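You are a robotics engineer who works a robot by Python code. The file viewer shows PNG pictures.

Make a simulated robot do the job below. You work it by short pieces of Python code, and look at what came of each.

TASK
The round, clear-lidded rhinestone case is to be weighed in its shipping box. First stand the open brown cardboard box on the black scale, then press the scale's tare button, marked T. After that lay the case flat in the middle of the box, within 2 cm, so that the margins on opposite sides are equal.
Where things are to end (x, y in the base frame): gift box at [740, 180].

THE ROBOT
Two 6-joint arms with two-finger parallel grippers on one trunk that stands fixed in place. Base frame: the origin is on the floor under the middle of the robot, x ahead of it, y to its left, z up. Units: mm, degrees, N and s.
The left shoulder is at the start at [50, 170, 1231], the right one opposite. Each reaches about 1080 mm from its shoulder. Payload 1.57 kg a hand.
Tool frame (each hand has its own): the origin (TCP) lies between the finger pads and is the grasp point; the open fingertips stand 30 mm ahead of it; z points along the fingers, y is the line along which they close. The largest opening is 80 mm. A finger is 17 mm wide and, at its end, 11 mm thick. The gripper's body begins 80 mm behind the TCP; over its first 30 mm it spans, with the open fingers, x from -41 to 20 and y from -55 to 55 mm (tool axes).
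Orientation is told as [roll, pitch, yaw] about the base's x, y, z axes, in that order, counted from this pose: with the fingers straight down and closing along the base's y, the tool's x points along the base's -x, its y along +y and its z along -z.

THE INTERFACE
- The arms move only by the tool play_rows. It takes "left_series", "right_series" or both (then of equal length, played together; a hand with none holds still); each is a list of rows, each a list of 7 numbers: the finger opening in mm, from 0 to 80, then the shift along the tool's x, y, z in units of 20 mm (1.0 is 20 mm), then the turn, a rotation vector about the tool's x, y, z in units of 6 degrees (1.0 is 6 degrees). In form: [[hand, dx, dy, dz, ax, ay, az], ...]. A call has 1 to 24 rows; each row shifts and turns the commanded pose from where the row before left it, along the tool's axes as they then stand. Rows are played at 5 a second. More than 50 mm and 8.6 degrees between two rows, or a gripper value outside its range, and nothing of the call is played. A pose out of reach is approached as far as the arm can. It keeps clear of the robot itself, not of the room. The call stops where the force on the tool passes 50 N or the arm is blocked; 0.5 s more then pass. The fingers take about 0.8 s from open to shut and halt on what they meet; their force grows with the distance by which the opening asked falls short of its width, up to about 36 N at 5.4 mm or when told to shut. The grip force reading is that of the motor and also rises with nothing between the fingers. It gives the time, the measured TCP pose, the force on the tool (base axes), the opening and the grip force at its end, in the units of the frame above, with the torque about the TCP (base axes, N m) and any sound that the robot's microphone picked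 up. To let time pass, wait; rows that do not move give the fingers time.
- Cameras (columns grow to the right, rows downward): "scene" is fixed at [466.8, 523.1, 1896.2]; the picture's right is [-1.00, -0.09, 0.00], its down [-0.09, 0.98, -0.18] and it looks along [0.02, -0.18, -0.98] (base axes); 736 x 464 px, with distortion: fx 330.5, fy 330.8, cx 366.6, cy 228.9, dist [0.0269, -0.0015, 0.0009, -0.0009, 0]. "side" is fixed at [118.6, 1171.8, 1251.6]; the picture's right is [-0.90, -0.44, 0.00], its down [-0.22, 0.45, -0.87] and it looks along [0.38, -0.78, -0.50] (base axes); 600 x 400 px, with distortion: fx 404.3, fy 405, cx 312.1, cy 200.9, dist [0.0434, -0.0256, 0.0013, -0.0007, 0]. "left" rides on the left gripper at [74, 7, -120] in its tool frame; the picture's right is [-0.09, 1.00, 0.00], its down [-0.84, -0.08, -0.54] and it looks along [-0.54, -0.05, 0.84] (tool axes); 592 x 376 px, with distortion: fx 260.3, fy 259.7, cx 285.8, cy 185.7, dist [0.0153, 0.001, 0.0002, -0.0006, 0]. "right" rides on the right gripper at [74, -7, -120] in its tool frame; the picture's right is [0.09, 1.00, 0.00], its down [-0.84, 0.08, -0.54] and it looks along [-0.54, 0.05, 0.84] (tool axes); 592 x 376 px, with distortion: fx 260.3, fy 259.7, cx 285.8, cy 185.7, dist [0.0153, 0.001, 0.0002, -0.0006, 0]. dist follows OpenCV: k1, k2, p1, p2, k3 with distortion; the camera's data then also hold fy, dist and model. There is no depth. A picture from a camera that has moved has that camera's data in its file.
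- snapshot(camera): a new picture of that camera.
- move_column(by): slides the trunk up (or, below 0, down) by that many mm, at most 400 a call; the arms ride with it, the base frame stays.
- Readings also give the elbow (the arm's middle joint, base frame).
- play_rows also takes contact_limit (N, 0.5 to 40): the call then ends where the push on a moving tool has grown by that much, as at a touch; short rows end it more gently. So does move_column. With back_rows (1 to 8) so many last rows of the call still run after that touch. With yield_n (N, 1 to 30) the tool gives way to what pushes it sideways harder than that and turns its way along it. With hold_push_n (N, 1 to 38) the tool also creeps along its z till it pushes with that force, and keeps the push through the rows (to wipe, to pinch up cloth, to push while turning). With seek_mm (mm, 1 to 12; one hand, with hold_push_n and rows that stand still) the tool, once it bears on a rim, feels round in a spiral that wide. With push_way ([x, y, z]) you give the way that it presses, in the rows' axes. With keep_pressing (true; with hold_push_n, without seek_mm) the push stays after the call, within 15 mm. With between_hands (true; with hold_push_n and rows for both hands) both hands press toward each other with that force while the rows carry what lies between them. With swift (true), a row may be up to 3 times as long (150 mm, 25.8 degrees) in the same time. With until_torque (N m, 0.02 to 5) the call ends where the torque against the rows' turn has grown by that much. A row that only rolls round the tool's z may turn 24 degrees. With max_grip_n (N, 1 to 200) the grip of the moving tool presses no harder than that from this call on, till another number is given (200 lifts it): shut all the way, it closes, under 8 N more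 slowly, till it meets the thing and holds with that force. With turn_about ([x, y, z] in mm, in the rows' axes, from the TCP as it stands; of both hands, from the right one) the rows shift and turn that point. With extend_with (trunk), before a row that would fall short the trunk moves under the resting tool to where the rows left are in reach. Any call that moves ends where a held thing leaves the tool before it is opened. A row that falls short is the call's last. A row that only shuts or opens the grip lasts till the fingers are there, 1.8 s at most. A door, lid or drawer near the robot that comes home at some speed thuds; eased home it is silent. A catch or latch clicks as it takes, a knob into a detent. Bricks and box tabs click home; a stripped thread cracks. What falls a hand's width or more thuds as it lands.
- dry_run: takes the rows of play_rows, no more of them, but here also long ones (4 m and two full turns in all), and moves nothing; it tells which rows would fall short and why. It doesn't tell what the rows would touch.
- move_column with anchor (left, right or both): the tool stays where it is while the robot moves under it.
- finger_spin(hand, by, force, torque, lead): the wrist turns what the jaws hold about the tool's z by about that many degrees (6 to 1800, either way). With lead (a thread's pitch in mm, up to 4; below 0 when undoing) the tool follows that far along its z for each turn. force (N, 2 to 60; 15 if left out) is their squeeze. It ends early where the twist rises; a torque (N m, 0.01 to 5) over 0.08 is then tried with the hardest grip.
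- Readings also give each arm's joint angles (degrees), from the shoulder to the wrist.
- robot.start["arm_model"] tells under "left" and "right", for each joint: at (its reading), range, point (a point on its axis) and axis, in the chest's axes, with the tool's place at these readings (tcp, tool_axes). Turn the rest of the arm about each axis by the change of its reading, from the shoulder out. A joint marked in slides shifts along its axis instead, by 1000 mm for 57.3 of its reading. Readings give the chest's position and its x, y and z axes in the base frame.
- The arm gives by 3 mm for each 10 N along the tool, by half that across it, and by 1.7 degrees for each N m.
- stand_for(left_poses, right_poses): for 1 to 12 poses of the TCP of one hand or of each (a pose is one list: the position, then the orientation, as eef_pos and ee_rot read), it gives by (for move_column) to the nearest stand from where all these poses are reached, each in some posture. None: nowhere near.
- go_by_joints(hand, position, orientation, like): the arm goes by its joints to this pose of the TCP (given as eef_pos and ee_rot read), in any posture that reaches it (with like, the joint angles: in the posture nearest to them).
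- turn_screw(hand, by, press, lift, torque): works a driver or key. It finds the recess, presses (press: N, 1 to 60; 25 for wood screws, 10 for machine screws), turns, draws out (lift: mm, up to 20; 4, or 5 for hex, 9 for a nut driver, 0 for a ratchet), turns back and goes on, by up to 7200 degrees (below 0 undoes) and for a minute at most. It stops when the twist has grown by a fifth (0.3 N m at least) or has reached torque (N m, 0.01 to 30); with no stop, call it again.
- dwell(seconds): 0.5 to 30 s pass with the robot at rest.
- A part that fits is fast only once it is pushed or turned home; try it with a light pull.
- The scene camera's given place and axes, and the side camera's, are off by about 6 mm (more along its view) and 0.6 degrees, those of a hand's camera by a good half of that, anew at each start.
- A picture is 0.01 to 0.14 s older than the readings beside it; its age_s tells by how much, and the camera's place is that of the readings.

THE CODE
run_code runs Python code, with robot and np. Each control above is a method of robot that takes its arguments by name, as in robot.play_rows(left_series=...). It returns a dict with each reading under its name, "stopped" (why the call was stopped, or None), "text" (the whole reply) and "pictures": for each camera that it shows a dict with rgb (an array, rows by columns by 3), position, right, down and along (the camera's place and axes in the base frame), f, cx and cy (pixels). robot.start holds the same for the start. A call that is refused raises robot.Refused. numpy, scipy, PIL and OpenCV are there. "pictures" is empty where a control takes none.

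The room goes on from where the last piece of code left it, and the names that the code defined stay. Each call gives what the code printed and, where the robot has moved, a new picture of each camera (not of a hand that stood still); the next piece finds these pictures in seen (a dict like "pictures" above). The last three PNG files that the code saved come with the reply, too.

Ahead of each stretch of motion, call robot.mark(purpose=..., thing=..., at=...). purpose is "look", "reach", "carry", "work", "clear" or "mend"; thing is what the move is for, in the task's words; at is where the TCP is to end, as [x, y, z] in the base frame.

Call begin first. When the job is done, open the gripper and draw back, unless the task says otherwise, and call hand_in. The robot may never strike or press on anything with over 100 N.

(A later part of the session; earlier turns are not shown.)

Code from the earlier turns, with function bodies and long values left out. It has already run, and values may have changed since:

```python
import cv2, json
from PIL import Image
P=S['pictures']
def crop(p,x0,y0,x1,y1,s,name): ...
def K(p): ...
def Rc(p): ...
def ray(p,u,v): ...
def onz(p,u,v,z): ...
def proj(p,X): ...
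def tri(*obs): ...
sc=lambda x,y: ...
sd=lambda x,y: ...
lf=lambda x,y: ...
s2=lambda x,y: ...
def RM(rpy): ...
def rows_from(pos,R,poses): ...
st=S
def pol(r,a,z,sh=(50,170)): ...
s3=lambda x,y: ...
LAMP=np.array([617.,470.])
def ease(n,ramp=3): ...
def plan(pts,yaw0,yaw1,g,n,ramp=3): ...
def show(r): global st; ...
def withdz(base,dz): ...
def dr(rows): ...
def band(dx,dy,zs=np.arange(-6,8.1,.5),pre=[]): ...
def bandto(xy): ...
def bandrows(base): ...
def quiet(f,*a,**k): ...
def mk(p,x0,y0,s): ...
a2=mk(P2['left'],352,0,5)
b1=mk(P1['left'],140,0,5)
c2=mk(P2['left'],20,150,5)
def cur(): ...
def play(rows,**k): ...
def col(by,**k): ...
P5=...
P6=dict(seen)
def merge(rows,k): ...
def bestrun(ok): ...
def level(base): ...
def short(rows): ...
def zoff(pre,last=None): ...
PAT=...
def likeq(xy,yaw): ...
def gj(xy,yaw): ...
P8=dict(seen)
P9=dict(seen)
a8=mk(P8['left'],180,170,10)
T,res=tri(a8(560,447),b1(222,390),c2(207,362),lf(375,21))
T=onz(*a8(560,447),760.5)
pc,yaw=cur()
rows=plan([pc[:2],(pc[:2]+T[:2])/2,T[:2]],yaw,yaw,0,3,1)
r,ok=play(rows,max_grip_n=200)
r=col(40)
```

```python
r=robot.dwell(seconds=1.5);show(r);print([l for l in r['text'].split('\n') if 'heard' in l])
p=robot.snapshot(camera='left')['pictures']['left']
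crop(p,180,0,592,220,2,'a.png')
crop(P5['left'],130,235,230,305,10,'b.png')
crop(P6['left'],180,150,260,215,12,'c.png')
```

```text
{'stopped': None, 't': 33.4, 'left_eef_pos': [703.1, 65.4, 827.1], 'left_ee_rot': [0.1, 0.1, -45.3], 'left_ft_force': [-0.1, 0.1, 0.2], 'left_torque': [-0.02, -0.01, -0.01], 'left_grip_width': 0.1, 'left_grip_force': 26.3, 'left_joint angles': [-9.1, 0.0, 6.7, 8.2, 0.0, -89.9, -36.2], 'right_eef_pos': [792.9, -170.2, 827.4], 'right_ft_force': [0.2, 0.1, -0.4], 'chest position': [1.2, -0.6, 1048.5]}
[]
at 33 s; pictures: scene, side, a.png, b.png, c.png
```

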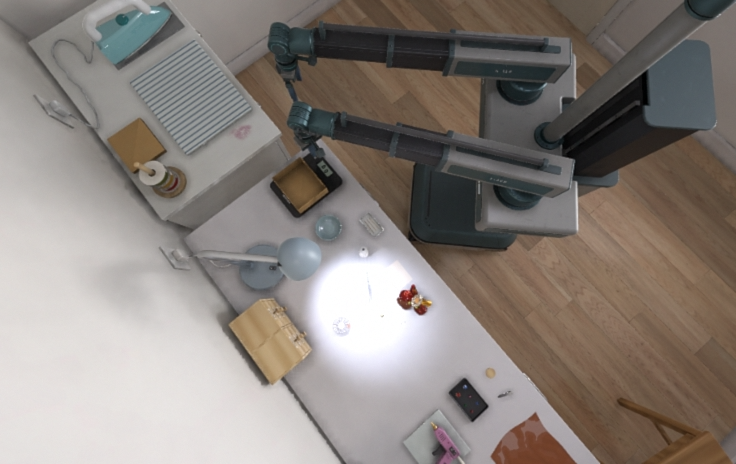

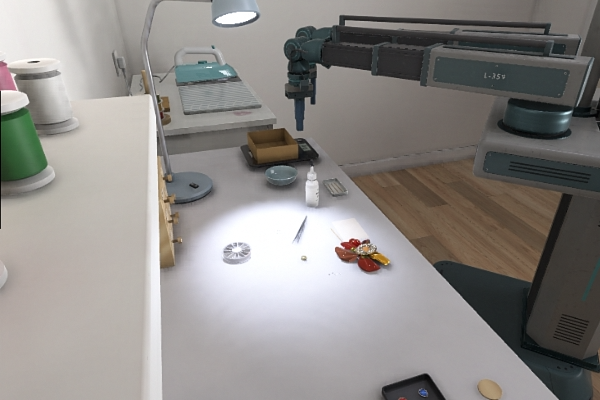

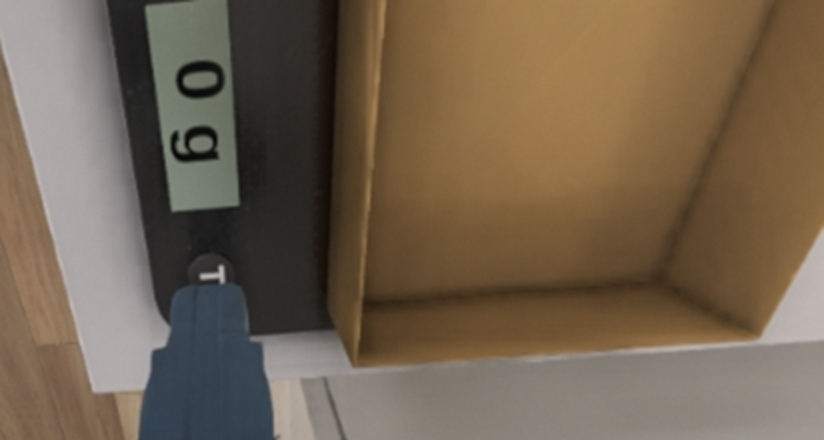

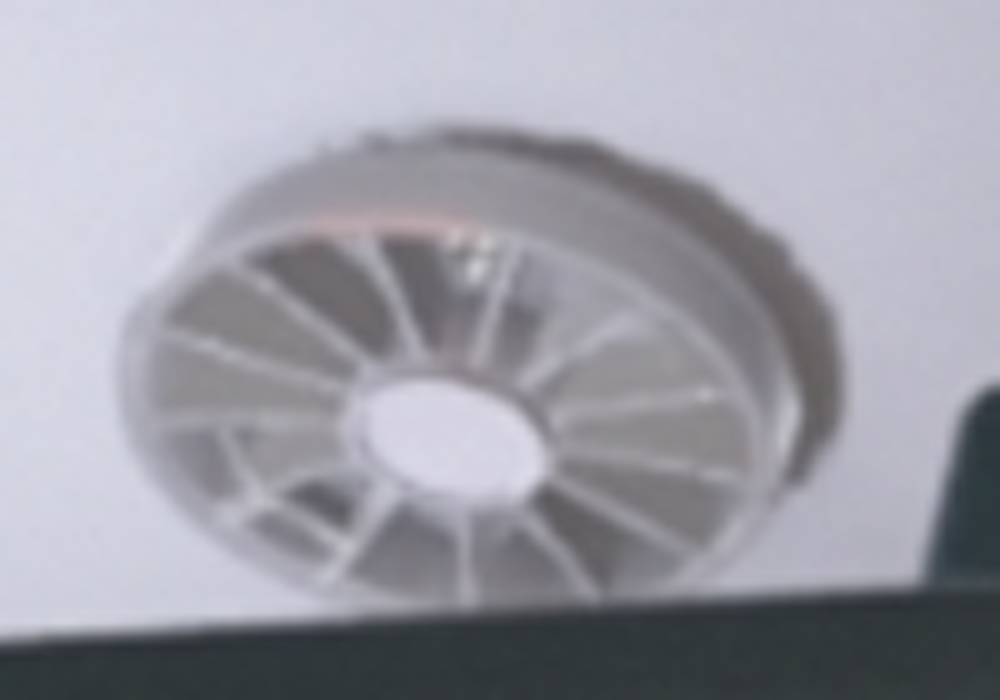

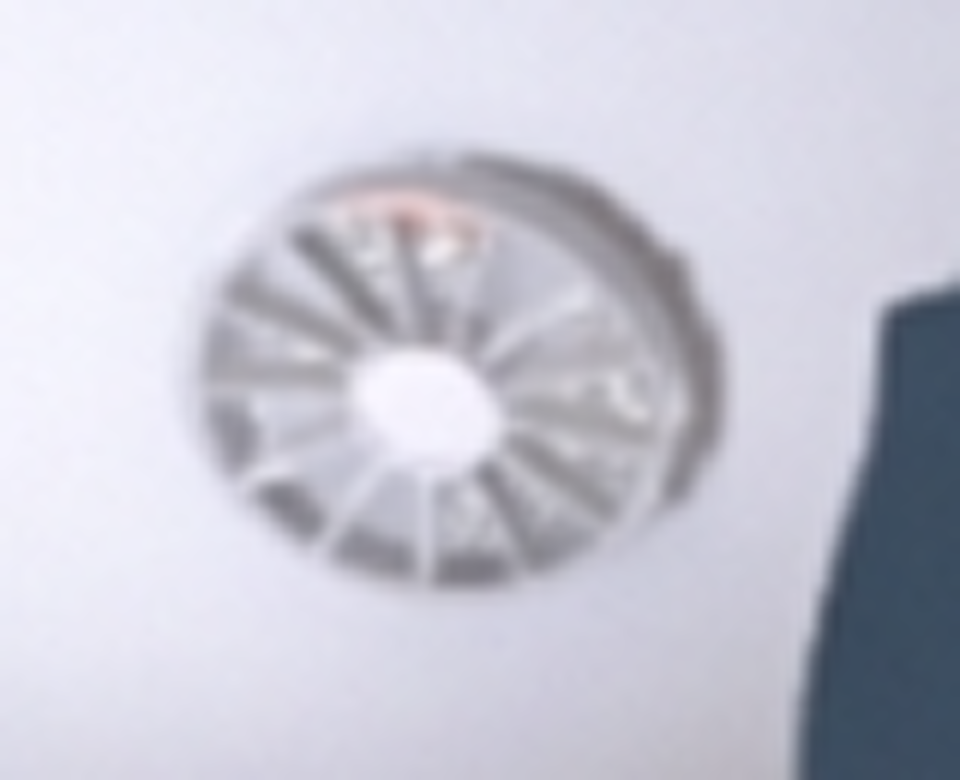

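```python
b5=mk(P5['left'],130,235,10);c6=mk(P6['left'],180,150,12)
CS,res=tri(b5(452,438),c6(427,405),a2(212,781));print(CS,res)
print('dia',np.linalg.norm(onz(*b5(120,370),752)-onz(*b5(778,480),752)))
PAT0=PAT-1.0*(1-.6**np.arange(1,25))
def flat(base):
    rows=[list(x) for x in base]
    for k in range(len(rows)):
        z=zoff(rows[:k],[rows[k][0],0,0,0,0,0,0])
        if z is not None: rows[k][3]-=float(np.clip(z-PAT0[k],-2,2))/20
    print('dz',np.cumsum([20*x[3] for x in rows]).round(1),dr(rows))
    return rows
robot.mark(purpose='reach',thing='rhinestone case',at=[float(CS[0]),float(CS[1]),773])
r=col(930-st['left_eef_pos'][2])
pc,yaw=cur()
import time;t0=time.time()
rows=flat(plan([pc[:2],[585,215],[482,380],[476,515],CS[:2]],yaw,44,80,18,2));print(time.time()-t0)
r,ok=play(rows)
if ok: r=col(812-st['left_eef_pos'][2])
```

```text
[547.2 640.5 751.3] [0.5, 1.0, 0.9]
dia 59.68982631231163
{'stopped': None, 't': 35.1, 'left_eef_pos': [702.7, 65.5, 931.5], 'left_ee_rot': [0.1, 0.1, -45.3], 'left_ft_force': [0.3, 0.2, 1.1], 'left_torque': [0.01, 0.04, -0.03], 'left_grip_width': 0.1, 'left_grip_force': 26.0, 'left_joint angles': [-9.1, 0.0, 6.7, 8.2, 0.0, -89.9, -36.2], 'right_eef_pos': [793.6, -170.0, 929.9], 'right_ft_force': [-1.0, -0.9, 0.0], 'chest position': [2.3, -0.3, 1152.0]}
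len 668 maxstep 41.8 maxturn 5.6 lampdist 147 rmin 479
dz [ 0.1  0.2  0.4 -0.1  0.  -0.4 -0.5 -0.3  0.1 -0.3 -0.   0.1  0.2  0.6
  1.2  1.1  1.9  1.4] ok
68.14627718925476
{'stopped': None, 't': 36.5, 'left_eef_pos': [618.2, 173.9, 931.6], 'left_ee_rot': [0.1, 0.0, -27.0], 'left_ft_force': [-0.2, 0.0, -0.2], 'left_torque': [-0.01, -0.01, 0.0], 'left_grip_width': 80.3, 'left_grip_force': 0.1, 'left_joint angles': [0.5, 0.0, 4.1, 5.5, 0.0, -89.9, -27.6], 'right_eef_pos': [793.6, -170.0, 930.1], 'right_ft_force': [0.0, 0.4, -0.2], 'chest position': [2.2, -0.2, 1152.1]}
["left hand out of reach, approached as far as the arm can: row 5 (row 5: the arm can't take that pose from this posture; short by 31.0 mm and 4.0 degrees)"]
at 37 s; pictures: scene, right, left, side
```

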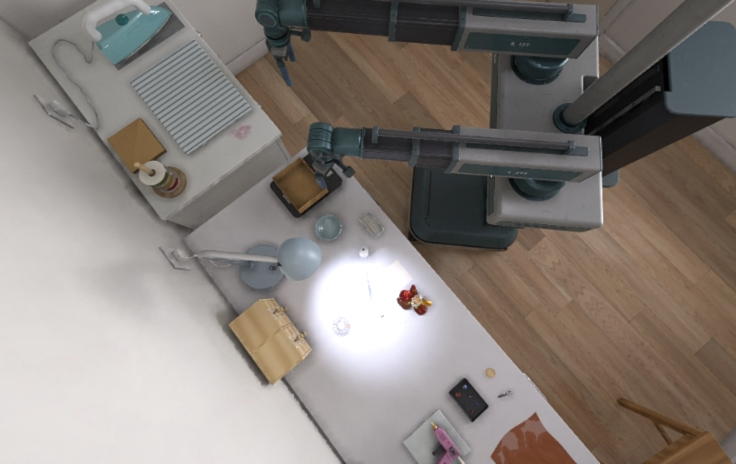

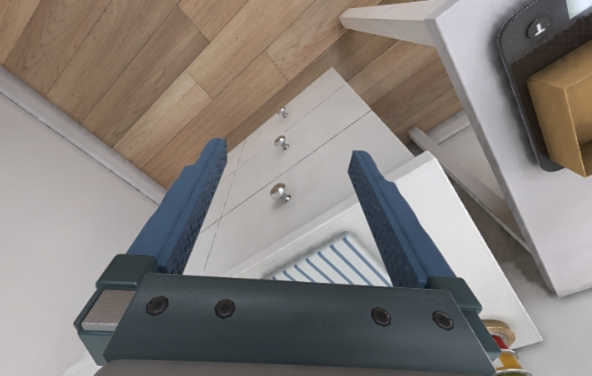

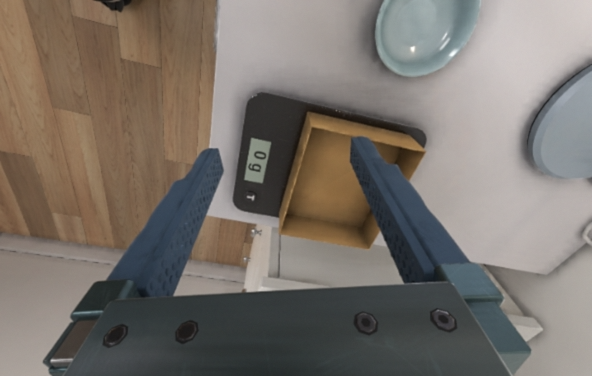

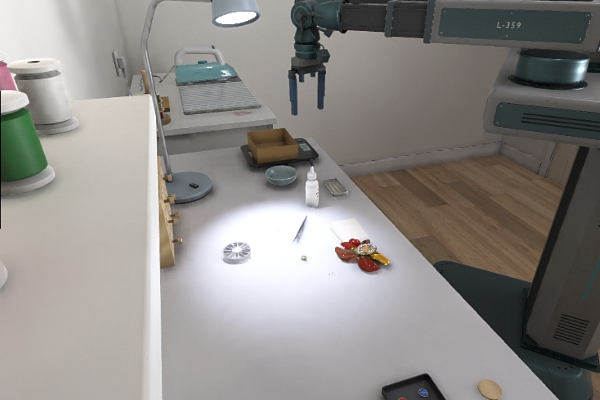

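```python
P11=dict(seen)
def jl_dist(a,b):
    f=lambda p:(np.hypot(p[0]-50,p[1]-170),np.degrees(np.arctan2(p[1]-170,p[0]-50)))
    (r0_,a0),(r1,a1)=f(a),f(b)
    return min(np.linalg.norm(pol(r0_+(r1-r0_)*t,a0+(a1-a0)*t,0)[:2]-LAMP) for t in np.linspace(0,1,100))
pc,yaw=cur();via=np.array([416.,456.])
print(jl_dist(pc,via),jl_dist(via,CS))
robot.mark(purpose='reach',thing='rhinestone case',at=[float(CS[0]),float(CS[1]),773])
r=gj(via,18)
if r is not None and r['stopped'] is None:
    r=gj(CS[:2],44)
    if r is not None and r['stopped'] is None and np.linalg.norm(cur()[0][:2]-CS[:2])<8:
        r=col(805-st['left_eef_pos'][2])
```

```text
143.61970845524525 150.5804558178669
{'stopped': None, 't': 38.9, 'left_eef_pos': [416.5, 456.5, 932.7], 'left_ee_rot': [-0.3, 0.0, 17.8], 'left_ft_force': [0.0, 0.4, -0.2], 'left_torque': [0.01, 0.01, -0.01], 'left_grip_width': 80.3, 'left_grip_force': 0.0, 'left_joint angles': [38.3, 0.0, 1.2, 2.5, 0.2, -89.9, -20.5], 'right_eef_pos': [793.7, -169.5, 930.4], 'right_ft_force': [0.2, -0.3, 0.0], 'chest position': [2.0, 0.9, 1153.1]}
{'stopped': None, 't': 41.1, 'left_eef_pos': [548.3, 639.8, 931.9], 'left_ee_rot': [0.1, 0.1, 43.7], 'left_ft_force': [0.1, 0.5, -0.6], 'left_torque': [0.02, -0.02, -0.01], 'left_grip_width': 80.3, 'left_grip_force': 0.1, 'left_joint angles': [43.4, 0.0, 7.5, 8.7, -0.1, -90.0, 0.4], 'right_eef_pos': [793.3, -169.0, 930.1], 'right_ft_force': [-0.9, 0.6, 0.0], 'chest position': [2.1, 1.2, 1153.1]}
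{'stopped': None, 't': 43.1, 'left_eef_pos': [547.0, 640.1, 804.0], 'left_ee_rot': [0.1, 0.1, 43.7], 'left_ft_force': [-0.4, -1.2, 0.5], 'left_torque': [0.04, -0.01, 0.0], 'left_grip_width': 80.3, 'left_grip_force': 0.0, 'left_joint angles': [43.4, 0.0, 7.5, 8.7, -0.1, -90.0, 0.4], 'right_eef_pos': [793.2, -168.3, 802.6], 'right_ft_force': [-0.1, 0.5, -0.4], 'chest position': [1.5, 0.8, 1025.2]}
at 43 s; pictures: scene, right, left, side
```

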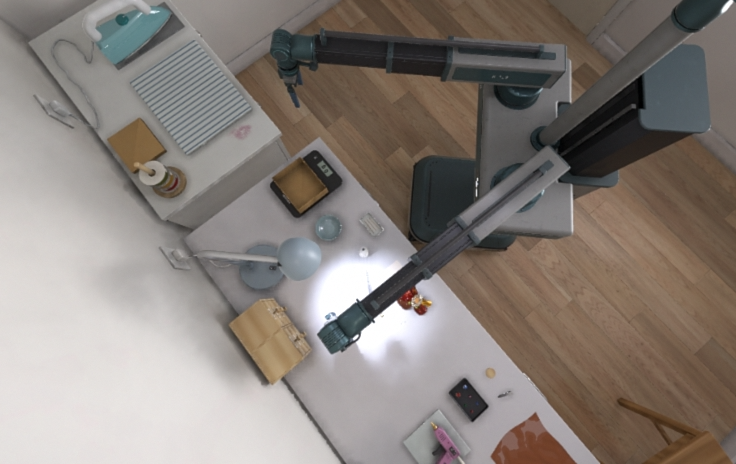

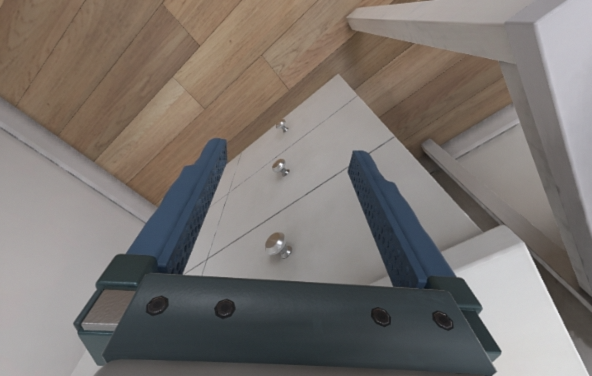

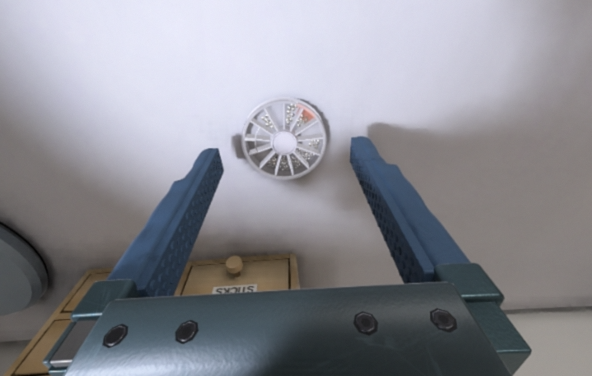

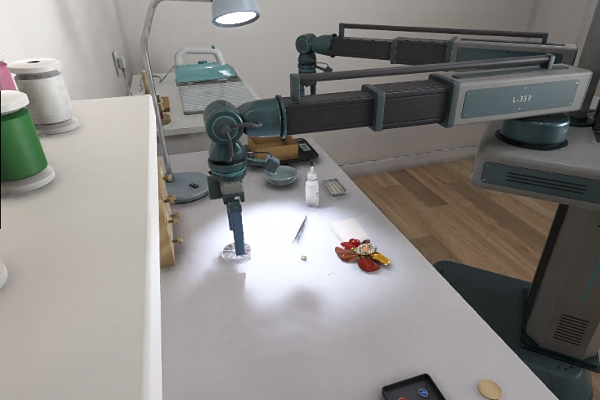

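```python
P12=dict(seen)
X,res=tri((P12['left'],284.5,143),b5(452,438),c6(427,405));print(X,res,onz(P12['left'],284.5,143,751.5))
pc,yaw=cur();print(RM(st['left_ee_rot']).T@(X-pc))
robot.mark(purpose='reach',thing='rhinestone case',at=[547,640,772])
r=col(-31.5,contact_limit=4)
if r['stopped'] is None:
    r,ok=play([[0,0,0,0,0,0,0]],max_grip_n=14)
```

```text
[548.5 639.7 749.6] [0.6, 0.8, 1.3] [548.20984349 638.76243159 751.5       ]
[-0.90304239 -1.42045171 54.39611044]
{'stopped': None, 't': 45.8, 'left_eef_pos': [547.3, 641.1, 772.2], 'left_ee_rot': [0.1, 0.1, 43.7], 'left_ft_force': [-0.2, 0.4, 0.2], 'left_torque': [-0.03, -0.01, 0.0], 'left_grip_width': 80.3, 'left_grip_force': 0.0, 'left_joint angles': [43.4, 0.0, 7.5, 8.7, -0.1, -90.0, 0.4], 'right_eef_pos': [793.7, -169.3, 771.9], 'right_ft_force': [0.1, -0.2, -0.5], 'chest position': [1.3, -0.4, 994.3]}
{'stopped': None, 't': 47.5, 'left_eef_pos': [547.3, 640.5, 771.7], 'left_ee_rot': [0.0, 0.1, 43.7], 'left_ft_force': [-0.7, -0.3, 0.5], 'left_torque': [0.0, 0.0, -0.01], 'left_grip_width': 60.5, 'left_grip_force': 13.0, 'left_joint angles': [43.4, 0.0, 7.5, 8.7, 0.1, -90.0, 0.4], 'right_eef_pos': [793.6, -169.3, 772.0], 'right_ft_force': [0.4, -0.1, -0.7], 'chest position': [1.2, -0.4, 994.3]}
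at 48 s; pictures: scene, right, left, side
```

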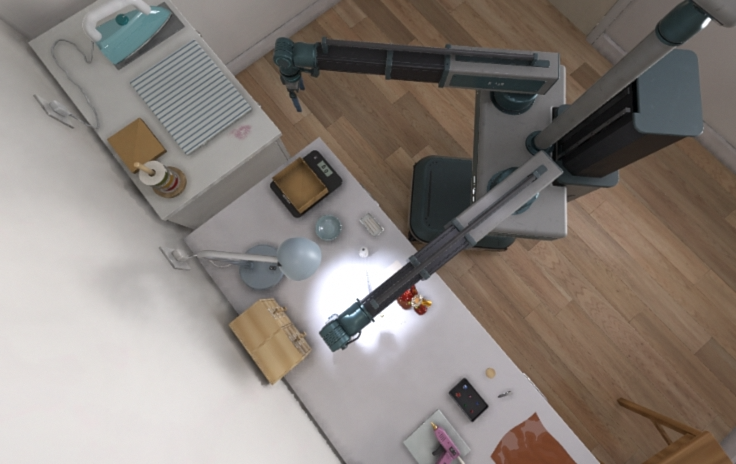

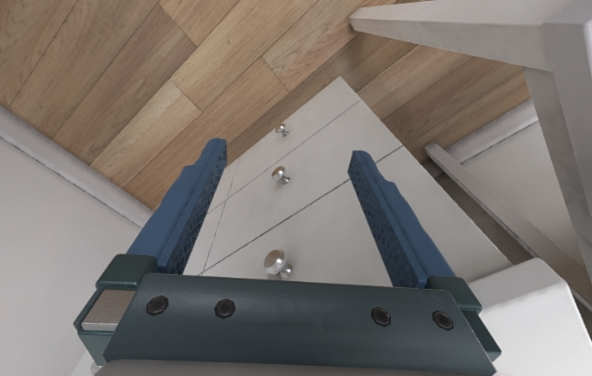

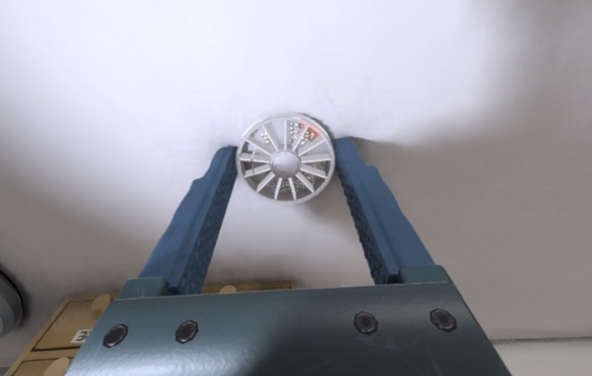

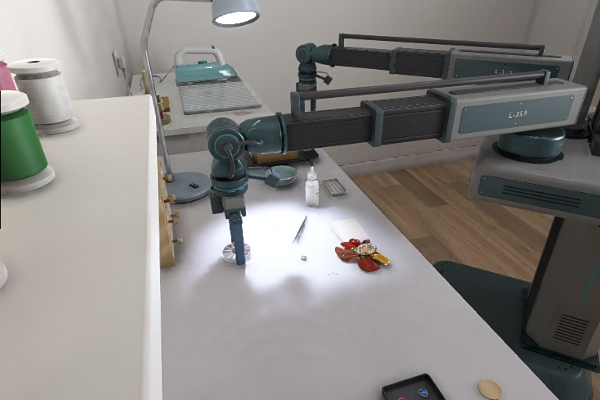

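```python
P13=dict(seen)
robot.mark(purpose='carry',thing='rhinestone case',at=[740,180,792])
r=col(158)
C=np.array([onz(P11['left'],u,v,805.5) for u,v in [(311,125.5),(425.5,151),(369,249),(280,233.5)]]);print(C.round(1),C.mean(0))
C2=np.array([onz(P9['left'],u,v,805.5) for u,v in [(272,19),(443,216.5)]]);print(C2.round(1),C2.mean(0))
pc,yaw=cur()
for rr in (412,425,440):
    print(rr,[(a,round(jl_dist(pc,pol(rr,a,0))),round(jl_dist(pol(rr,a,0),[740,180]))) for a in (30,32,33,34,36)])
```

```text
{'stopped': None, 't': 49.9, 'left_eef_pos': [548.0, 639.7, 930.0], 'left_ee_rot': [-0.1, 0.1, 43.9], 'left_ft_force': [0.6, 0.1, 0.0], 'left_torque': [0.0, 0.0, 0.01], 'left_grip_width': 60.5, 'left_grip_force': 12.6, 'left_joint angles': [43.4, 0.0, 7.5, 8.7, 0.1, -90.0, 0.4], 'right_eef_pos': [792.5, -169.1, 930.3], 'right_ft_force': [0.0, 0.2, 1.2], 'chest position': [1.8, 0.2, 1150.1]}
[[644.8 188.8 805.5]
 [731.9 274.8 805.5]
 [834.6 170.1 805.5]
 [748.   85.4 805.5]] [739.83246151 179.74257808 805.5       ]
[[646.3 187.4 805.5]
 [837.9 168.8 805.5]] [742.12521338 178.10865176 805.5       ]
412 [(30, 126, 153), (32, 133, 145), (33, 137, 141), (34, 140, 138), (36, 147, 131)]
425 [(30, 123, 147), (32, 131, 139), (33, 135, 136), (34, 139, 132), (36, 146, 125)]
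440 [(30, 120, 140), (32, 128, 133), (33, 132, 129), (34, 136, 125), (36, 144, 118)]
at 50 s; pictures: scene, right, left, side
```

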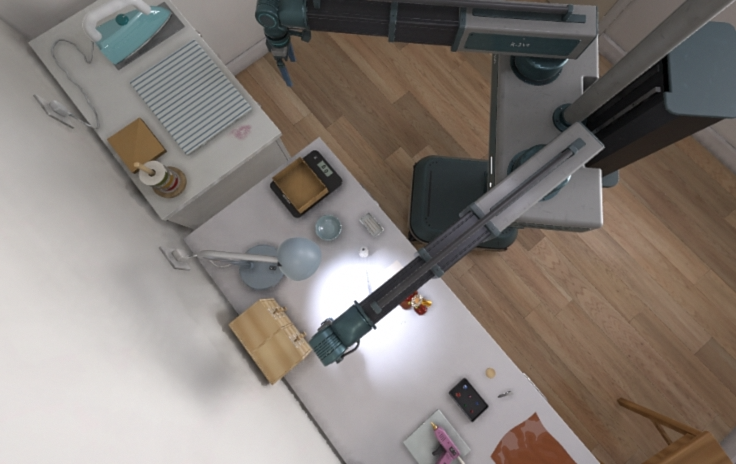

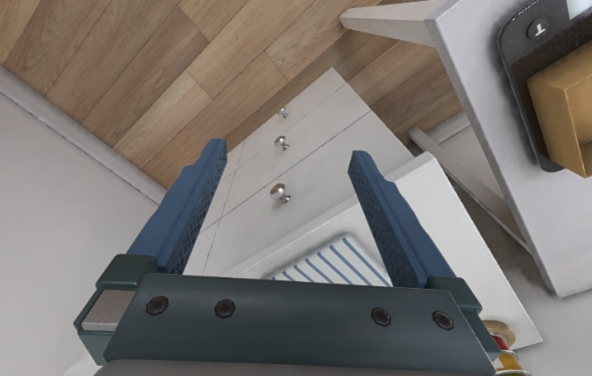

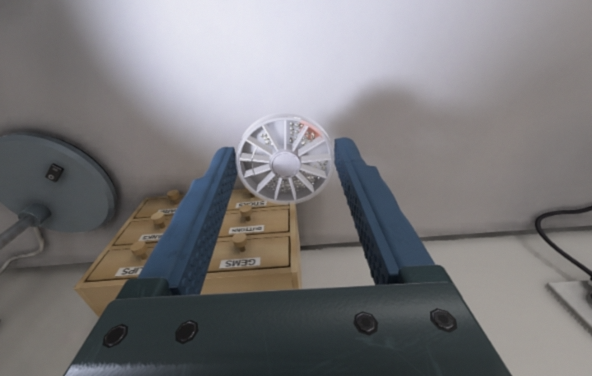

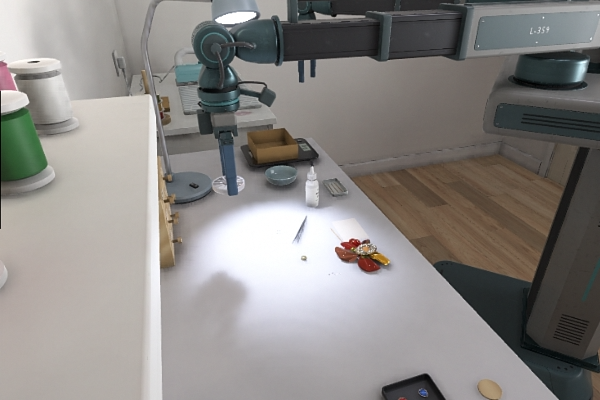

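```python
BC=np.array([740.,178.8])
robot.mark(purpose='carry',thing='rhinestone case',at=[740,179,792])
r=gj(pol(425,33,0)[:2],44)
if r is not None and r['stopped'] is None:
    r=gj(BC,44.5)
    if r is not None and r['stopped'] is None and np.linalg.norm(cur()[0][:2]-BC)<6 and st['left_grip_width']>55:
        r=col(806-st['left_eef_pos'][2])
```

```text
{'stopped': None, 't': 51.5, 'left_eef_pos': [405.3, 401.0, 930.3], 'left_ee_rot': [0.1, 0.0, 43.9], 'left_ft_force': [-0.2, -0.4, 0.4], 'left_torque': [0.01, 0.01, 0.0], 'left_grip_width': 60.5, 'left_grip_force': 12.0, 'left_joint angles': [33.0, 0.0, 0.1, 1.2, 0.0, -90.0, 10.9], 'right_eef_pos': [792.6, -169.5, 930.5], 'right_ft_force': [-0.1, 0.3, -0.3], 'chest position': [1.4, -0.3, 1150.2]}
{'stopped': None, 't': 54.2, 'left_eef_pos': [739.8, 179.6, 930.1], 'left_ee_rot': [-0.1, 0.2, 44.4], 'left_ft_force': [0.5, 0.2, 0.3], 'left_torque': [0.01, 0.02, -0.01], 'left_grip_width': 60.5, 'left_grip_force': 12.4, 'left_joint angles': [0.8, 0.0, 7.7, 8.8, 0.2, -90.0, 43.6], 'right_eef_pos': [794.0, -170.7, 929.3], 'right_ft_force': [-0.2, 0.5, -0.2], 'chest position': [2.4, -0.6, 1151.5]}
{'stopped': None, 't': 56.2, 'left_eef_pos': [739.3, 178.9, 806.1], 'left_ee_rot': [-0.1, 0.2, 44.4], 'left_ft_force': [0.0, 0.8, -0.6], 'left_torque': [-0.02, 0.0, 0.02], 'left_grip_width': 60.5, 'left_grip_force': 12.3, 'left_joint angles': [0.8, 0.0, 7.7, 8.8, 0.2, -90.0, 43.6], 'right_eef_pos': [793.3, -171.0, 806.3], 'right_ft_force': [0.1, 0.7, 0.5], 'chest position': [3.1, -0.9, 1027.7]}
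at 56 s; pictures: scene, right, left, side
```

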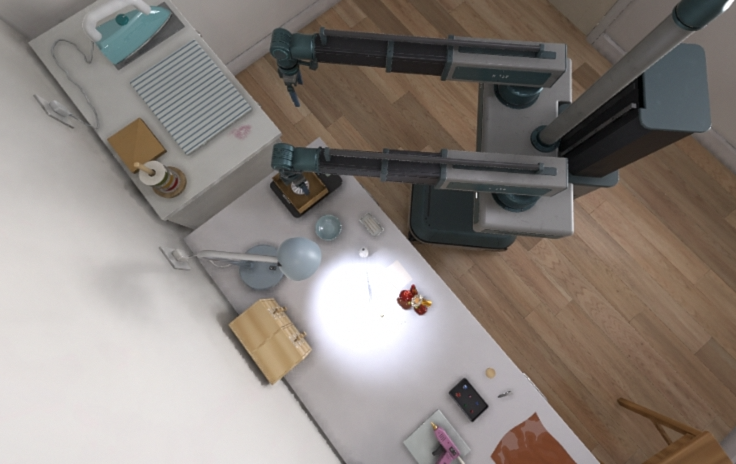

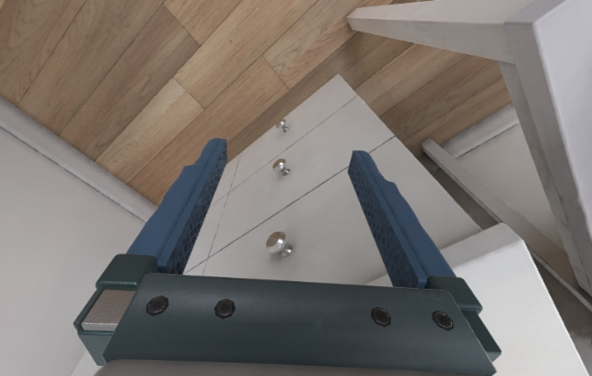

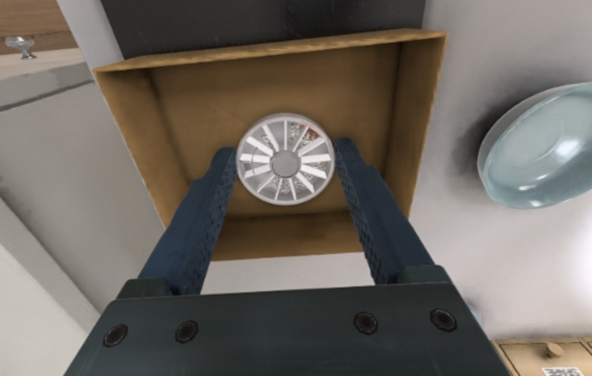

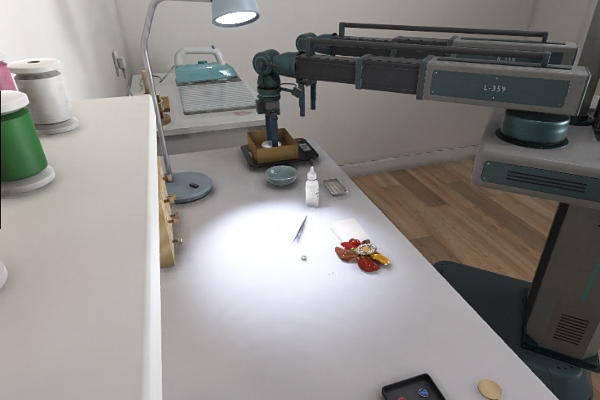

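```python
P14=dict(seen);pc,yaw=cur();Rn=RM(st['left_ee_rot'])
q=[Rn.T@(onz(P14['left'],u,v,805.5)-pc) for u,v in [(93,68),(447.5,32),(285,257)]]
cc=Rn.T@(onz(P14['left'],285.5,164.5,pc[2]-20.5)-pc)
mid=np.array([((q[0][0]+q[1][0])/2+q[2][0])/2,(q[0][1]+q[1][1])/2])
print(np.round(q,1),mid,cc)
if np.linalg.norm(mid-cc[:2])<5:
    robot.mark(purpose='carry',thing='rhinestone case',at=[739,179,792])
    r=col(-19,contact_limit=2.5)
```

```text
[[ 62.8 -77.1   1. ]
 [ 62.6  70.2   0.7]
 [-60.9  -6.6   0.4]] [ 0.8878605  -3.46664082] [-1.51124293 -0.76149141 20.49620991]
{'stopped': 'the force on the tool changed by as much as was asked; the commanded pose is now the measured one', 't': 57.9, 'left_eef_pos': [739.7, 179.2, 790.7], 'left_ee_rot': [-0.1, 0.2, 44.4], 'left_ft_force': [0.4, 0.1, 0.2], 'left_torque': [-0.01, -0.01, 0.04], 'left_grip_width': 60.5, 'left_grip_force': 12.8, 'left_joint angles': [0.8, 0.0, 7.7, 8.8, 0.2, -90.0, 43.6], 'right_eef_pos': [792.7, -169.5, 791.5], 'right_ft_force': [-0.9, 0.1, 0.3], 'chest position': [0.7, -0.1, 1013.0]}
at 58 s; pictures: scene, right, left, side
```

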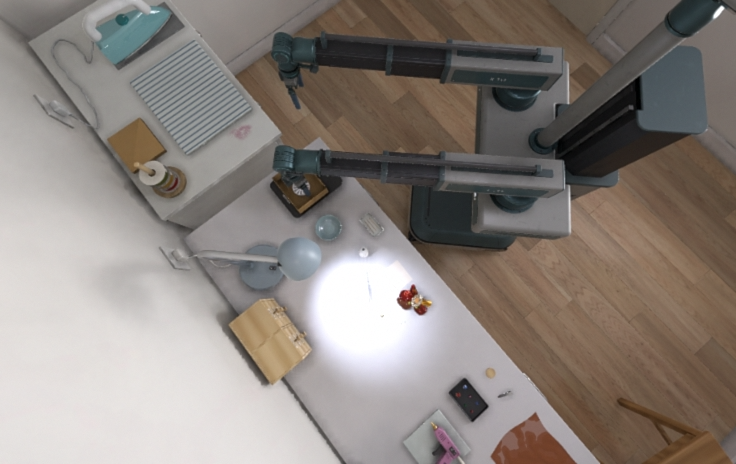

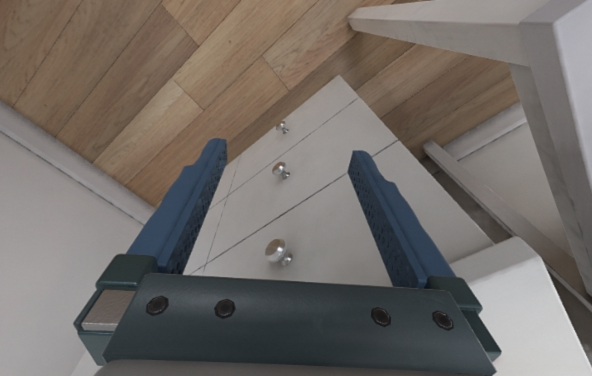

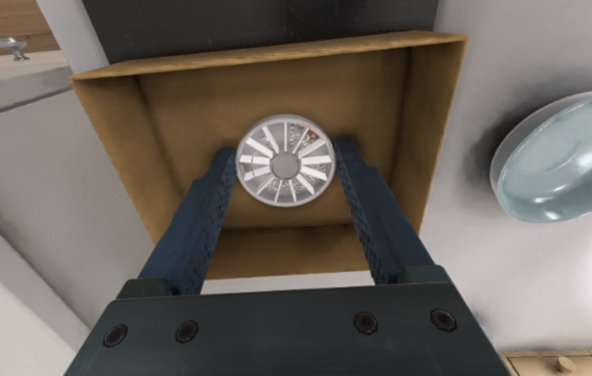

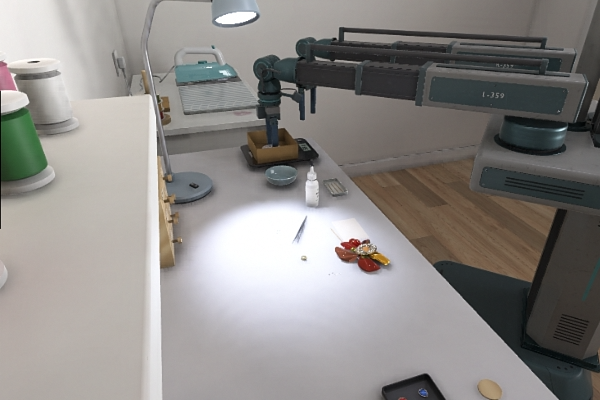

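```python
robot.mark(purpose='clear',thing='rhinestone case',at=[740,179,960])
r,ok=play([[76,0,0,0,0,0,0]])
if st['left_grip_width']>70: r=col(170)
```

```text
{'stopped': None, 't': 58.7, 'left_eef_pos': [739.7, 179.3, 790.7], 'left_ee_rot': [0.0, 0.2, 44.4], 'left_ft_force': [-0.4, -0.2, -0.1], 'left_torque': [0.02, 0.01, -0.04], 'left_grip_width': 76.0, 'left_grip_force': 0.1, 'left_joint angles': [0.8, 0.0, 7.8, 8.8, 0.2, -90.0, 43.6], 'right_eef_pos': [792.5, -169.6, 791.5], 'right_ft_force': [1.0, 0.0, -0.1], 'chest position': [0.7, -0.1, 1013.0]}
{'stopped': None, 't': 61.2, 'left_eef_pos': [739.9, 178.7, 961.0], 'left_ee_rot': [0.0, 0.2, 44.4], 'left_ft_force': [-0.1, 0.1, -0.2], 'left_torque': [-0.02, 0.03, -0.01], 'left_grip_width': 76.0, 'left_grip_force': 0.0, 'left_joint angles': [0.9, 0.0, 7.7, 8.8, 0.1, -90.0, 43.5], 'right_eef_pos': [793.2, -169.7, 961.8], 'right_ft_force': [-0.4, -0.2, 0.6], 'chest position': [2.7, 1.2, 1181.9]}
at 61 s; pictures: scene, right, left, side
```

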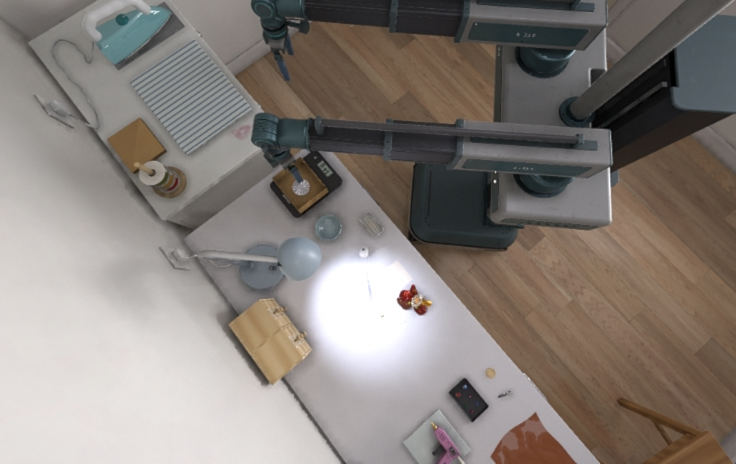

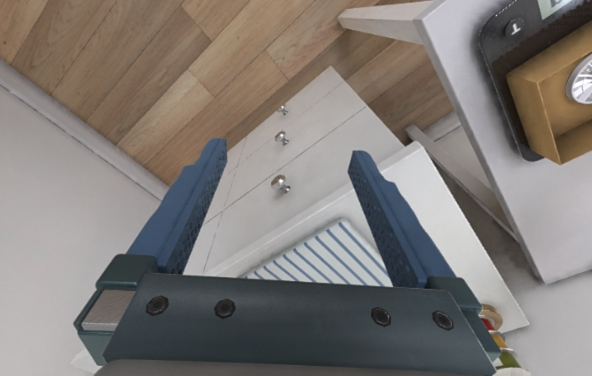

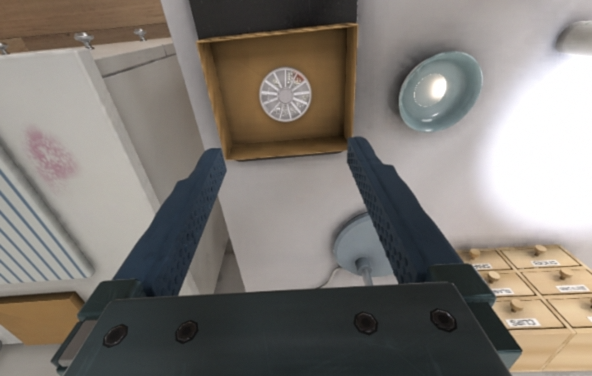

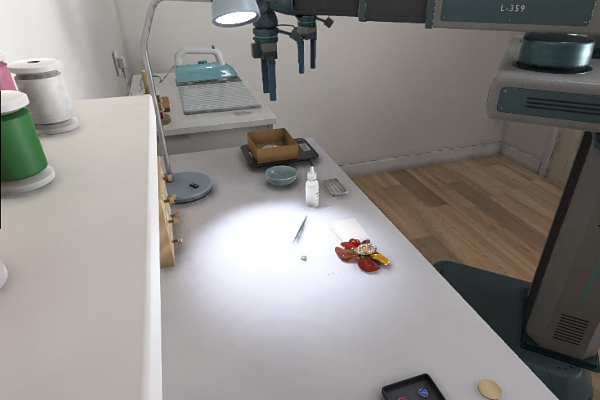

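```python
PF=dict(seen)
C=np.array([onz(PF['left'],u,v,805.5) for u,v in [(196.5,40),(358,22.5),(352,149),(225,160)]]);cs=onz(PF['left'],285.5,96,770.5)
print(C.round(1),C.mean(0),cs,np.linalg.norm(cs[:2]-C.mean(0)[:2]))
ims=[robot.snapshot(camera='scene')['pictures']['scene']['rgb'].astype(float) for _ in range(5)]
m=np.mean(ims,0).astype(np.uint8)
c=cv2.resize(m[150:190,305:345],None,fx=16,fy=16,interpolation=cv2.INTER_CUBIC)
Image.fromarray(c).rotate(-130,resample=Image.BICUBIC).save('a.png')
crop(np.hstack([P['scene']['rgb'][130:464,200:540],m[130:464,200:540]]),0,0,680,334,2,'b.png')
```

```text
[[748.9  80.4 805.5]
 [645.9 185.3 805.5]
 [733.7 271.8 805.5]
 [838.  166.2 805.5]] [741.6122165  175.92232015 805.5       ] [742.51568588 180.44263684 770.5       ] 4.60972015422517
at 61 s; pictures: a.png, b.png
```

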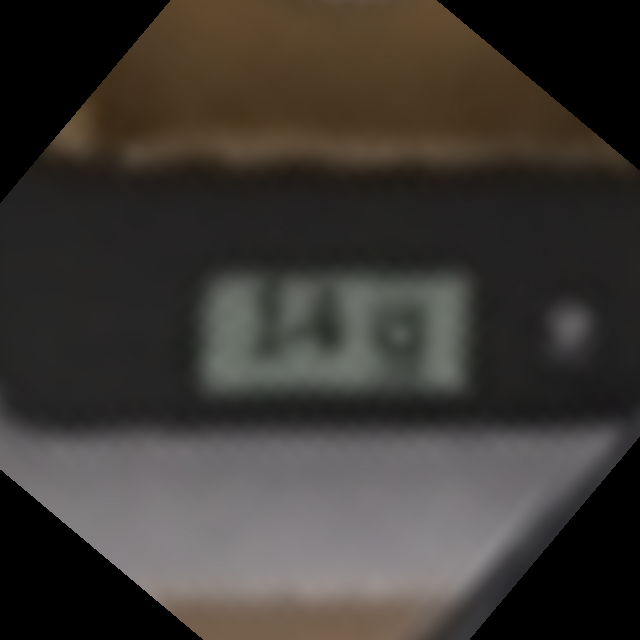

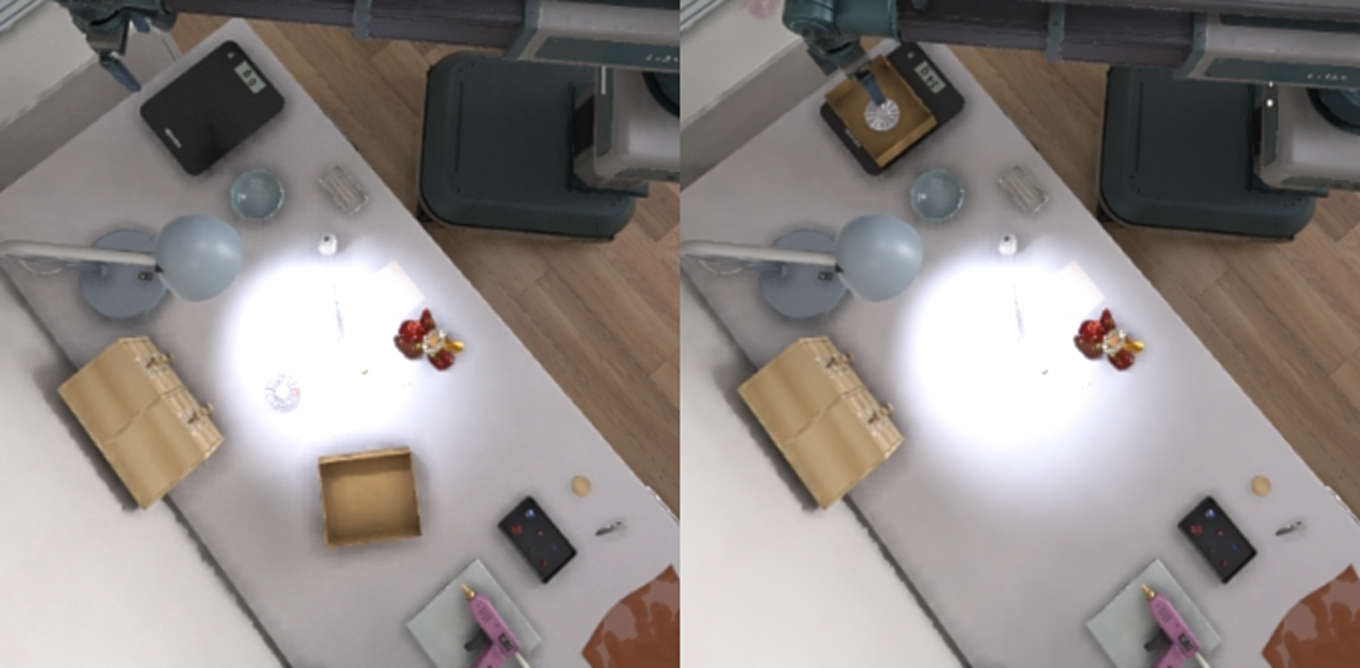

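Request:
hand_in()

```text
Handed in.
```

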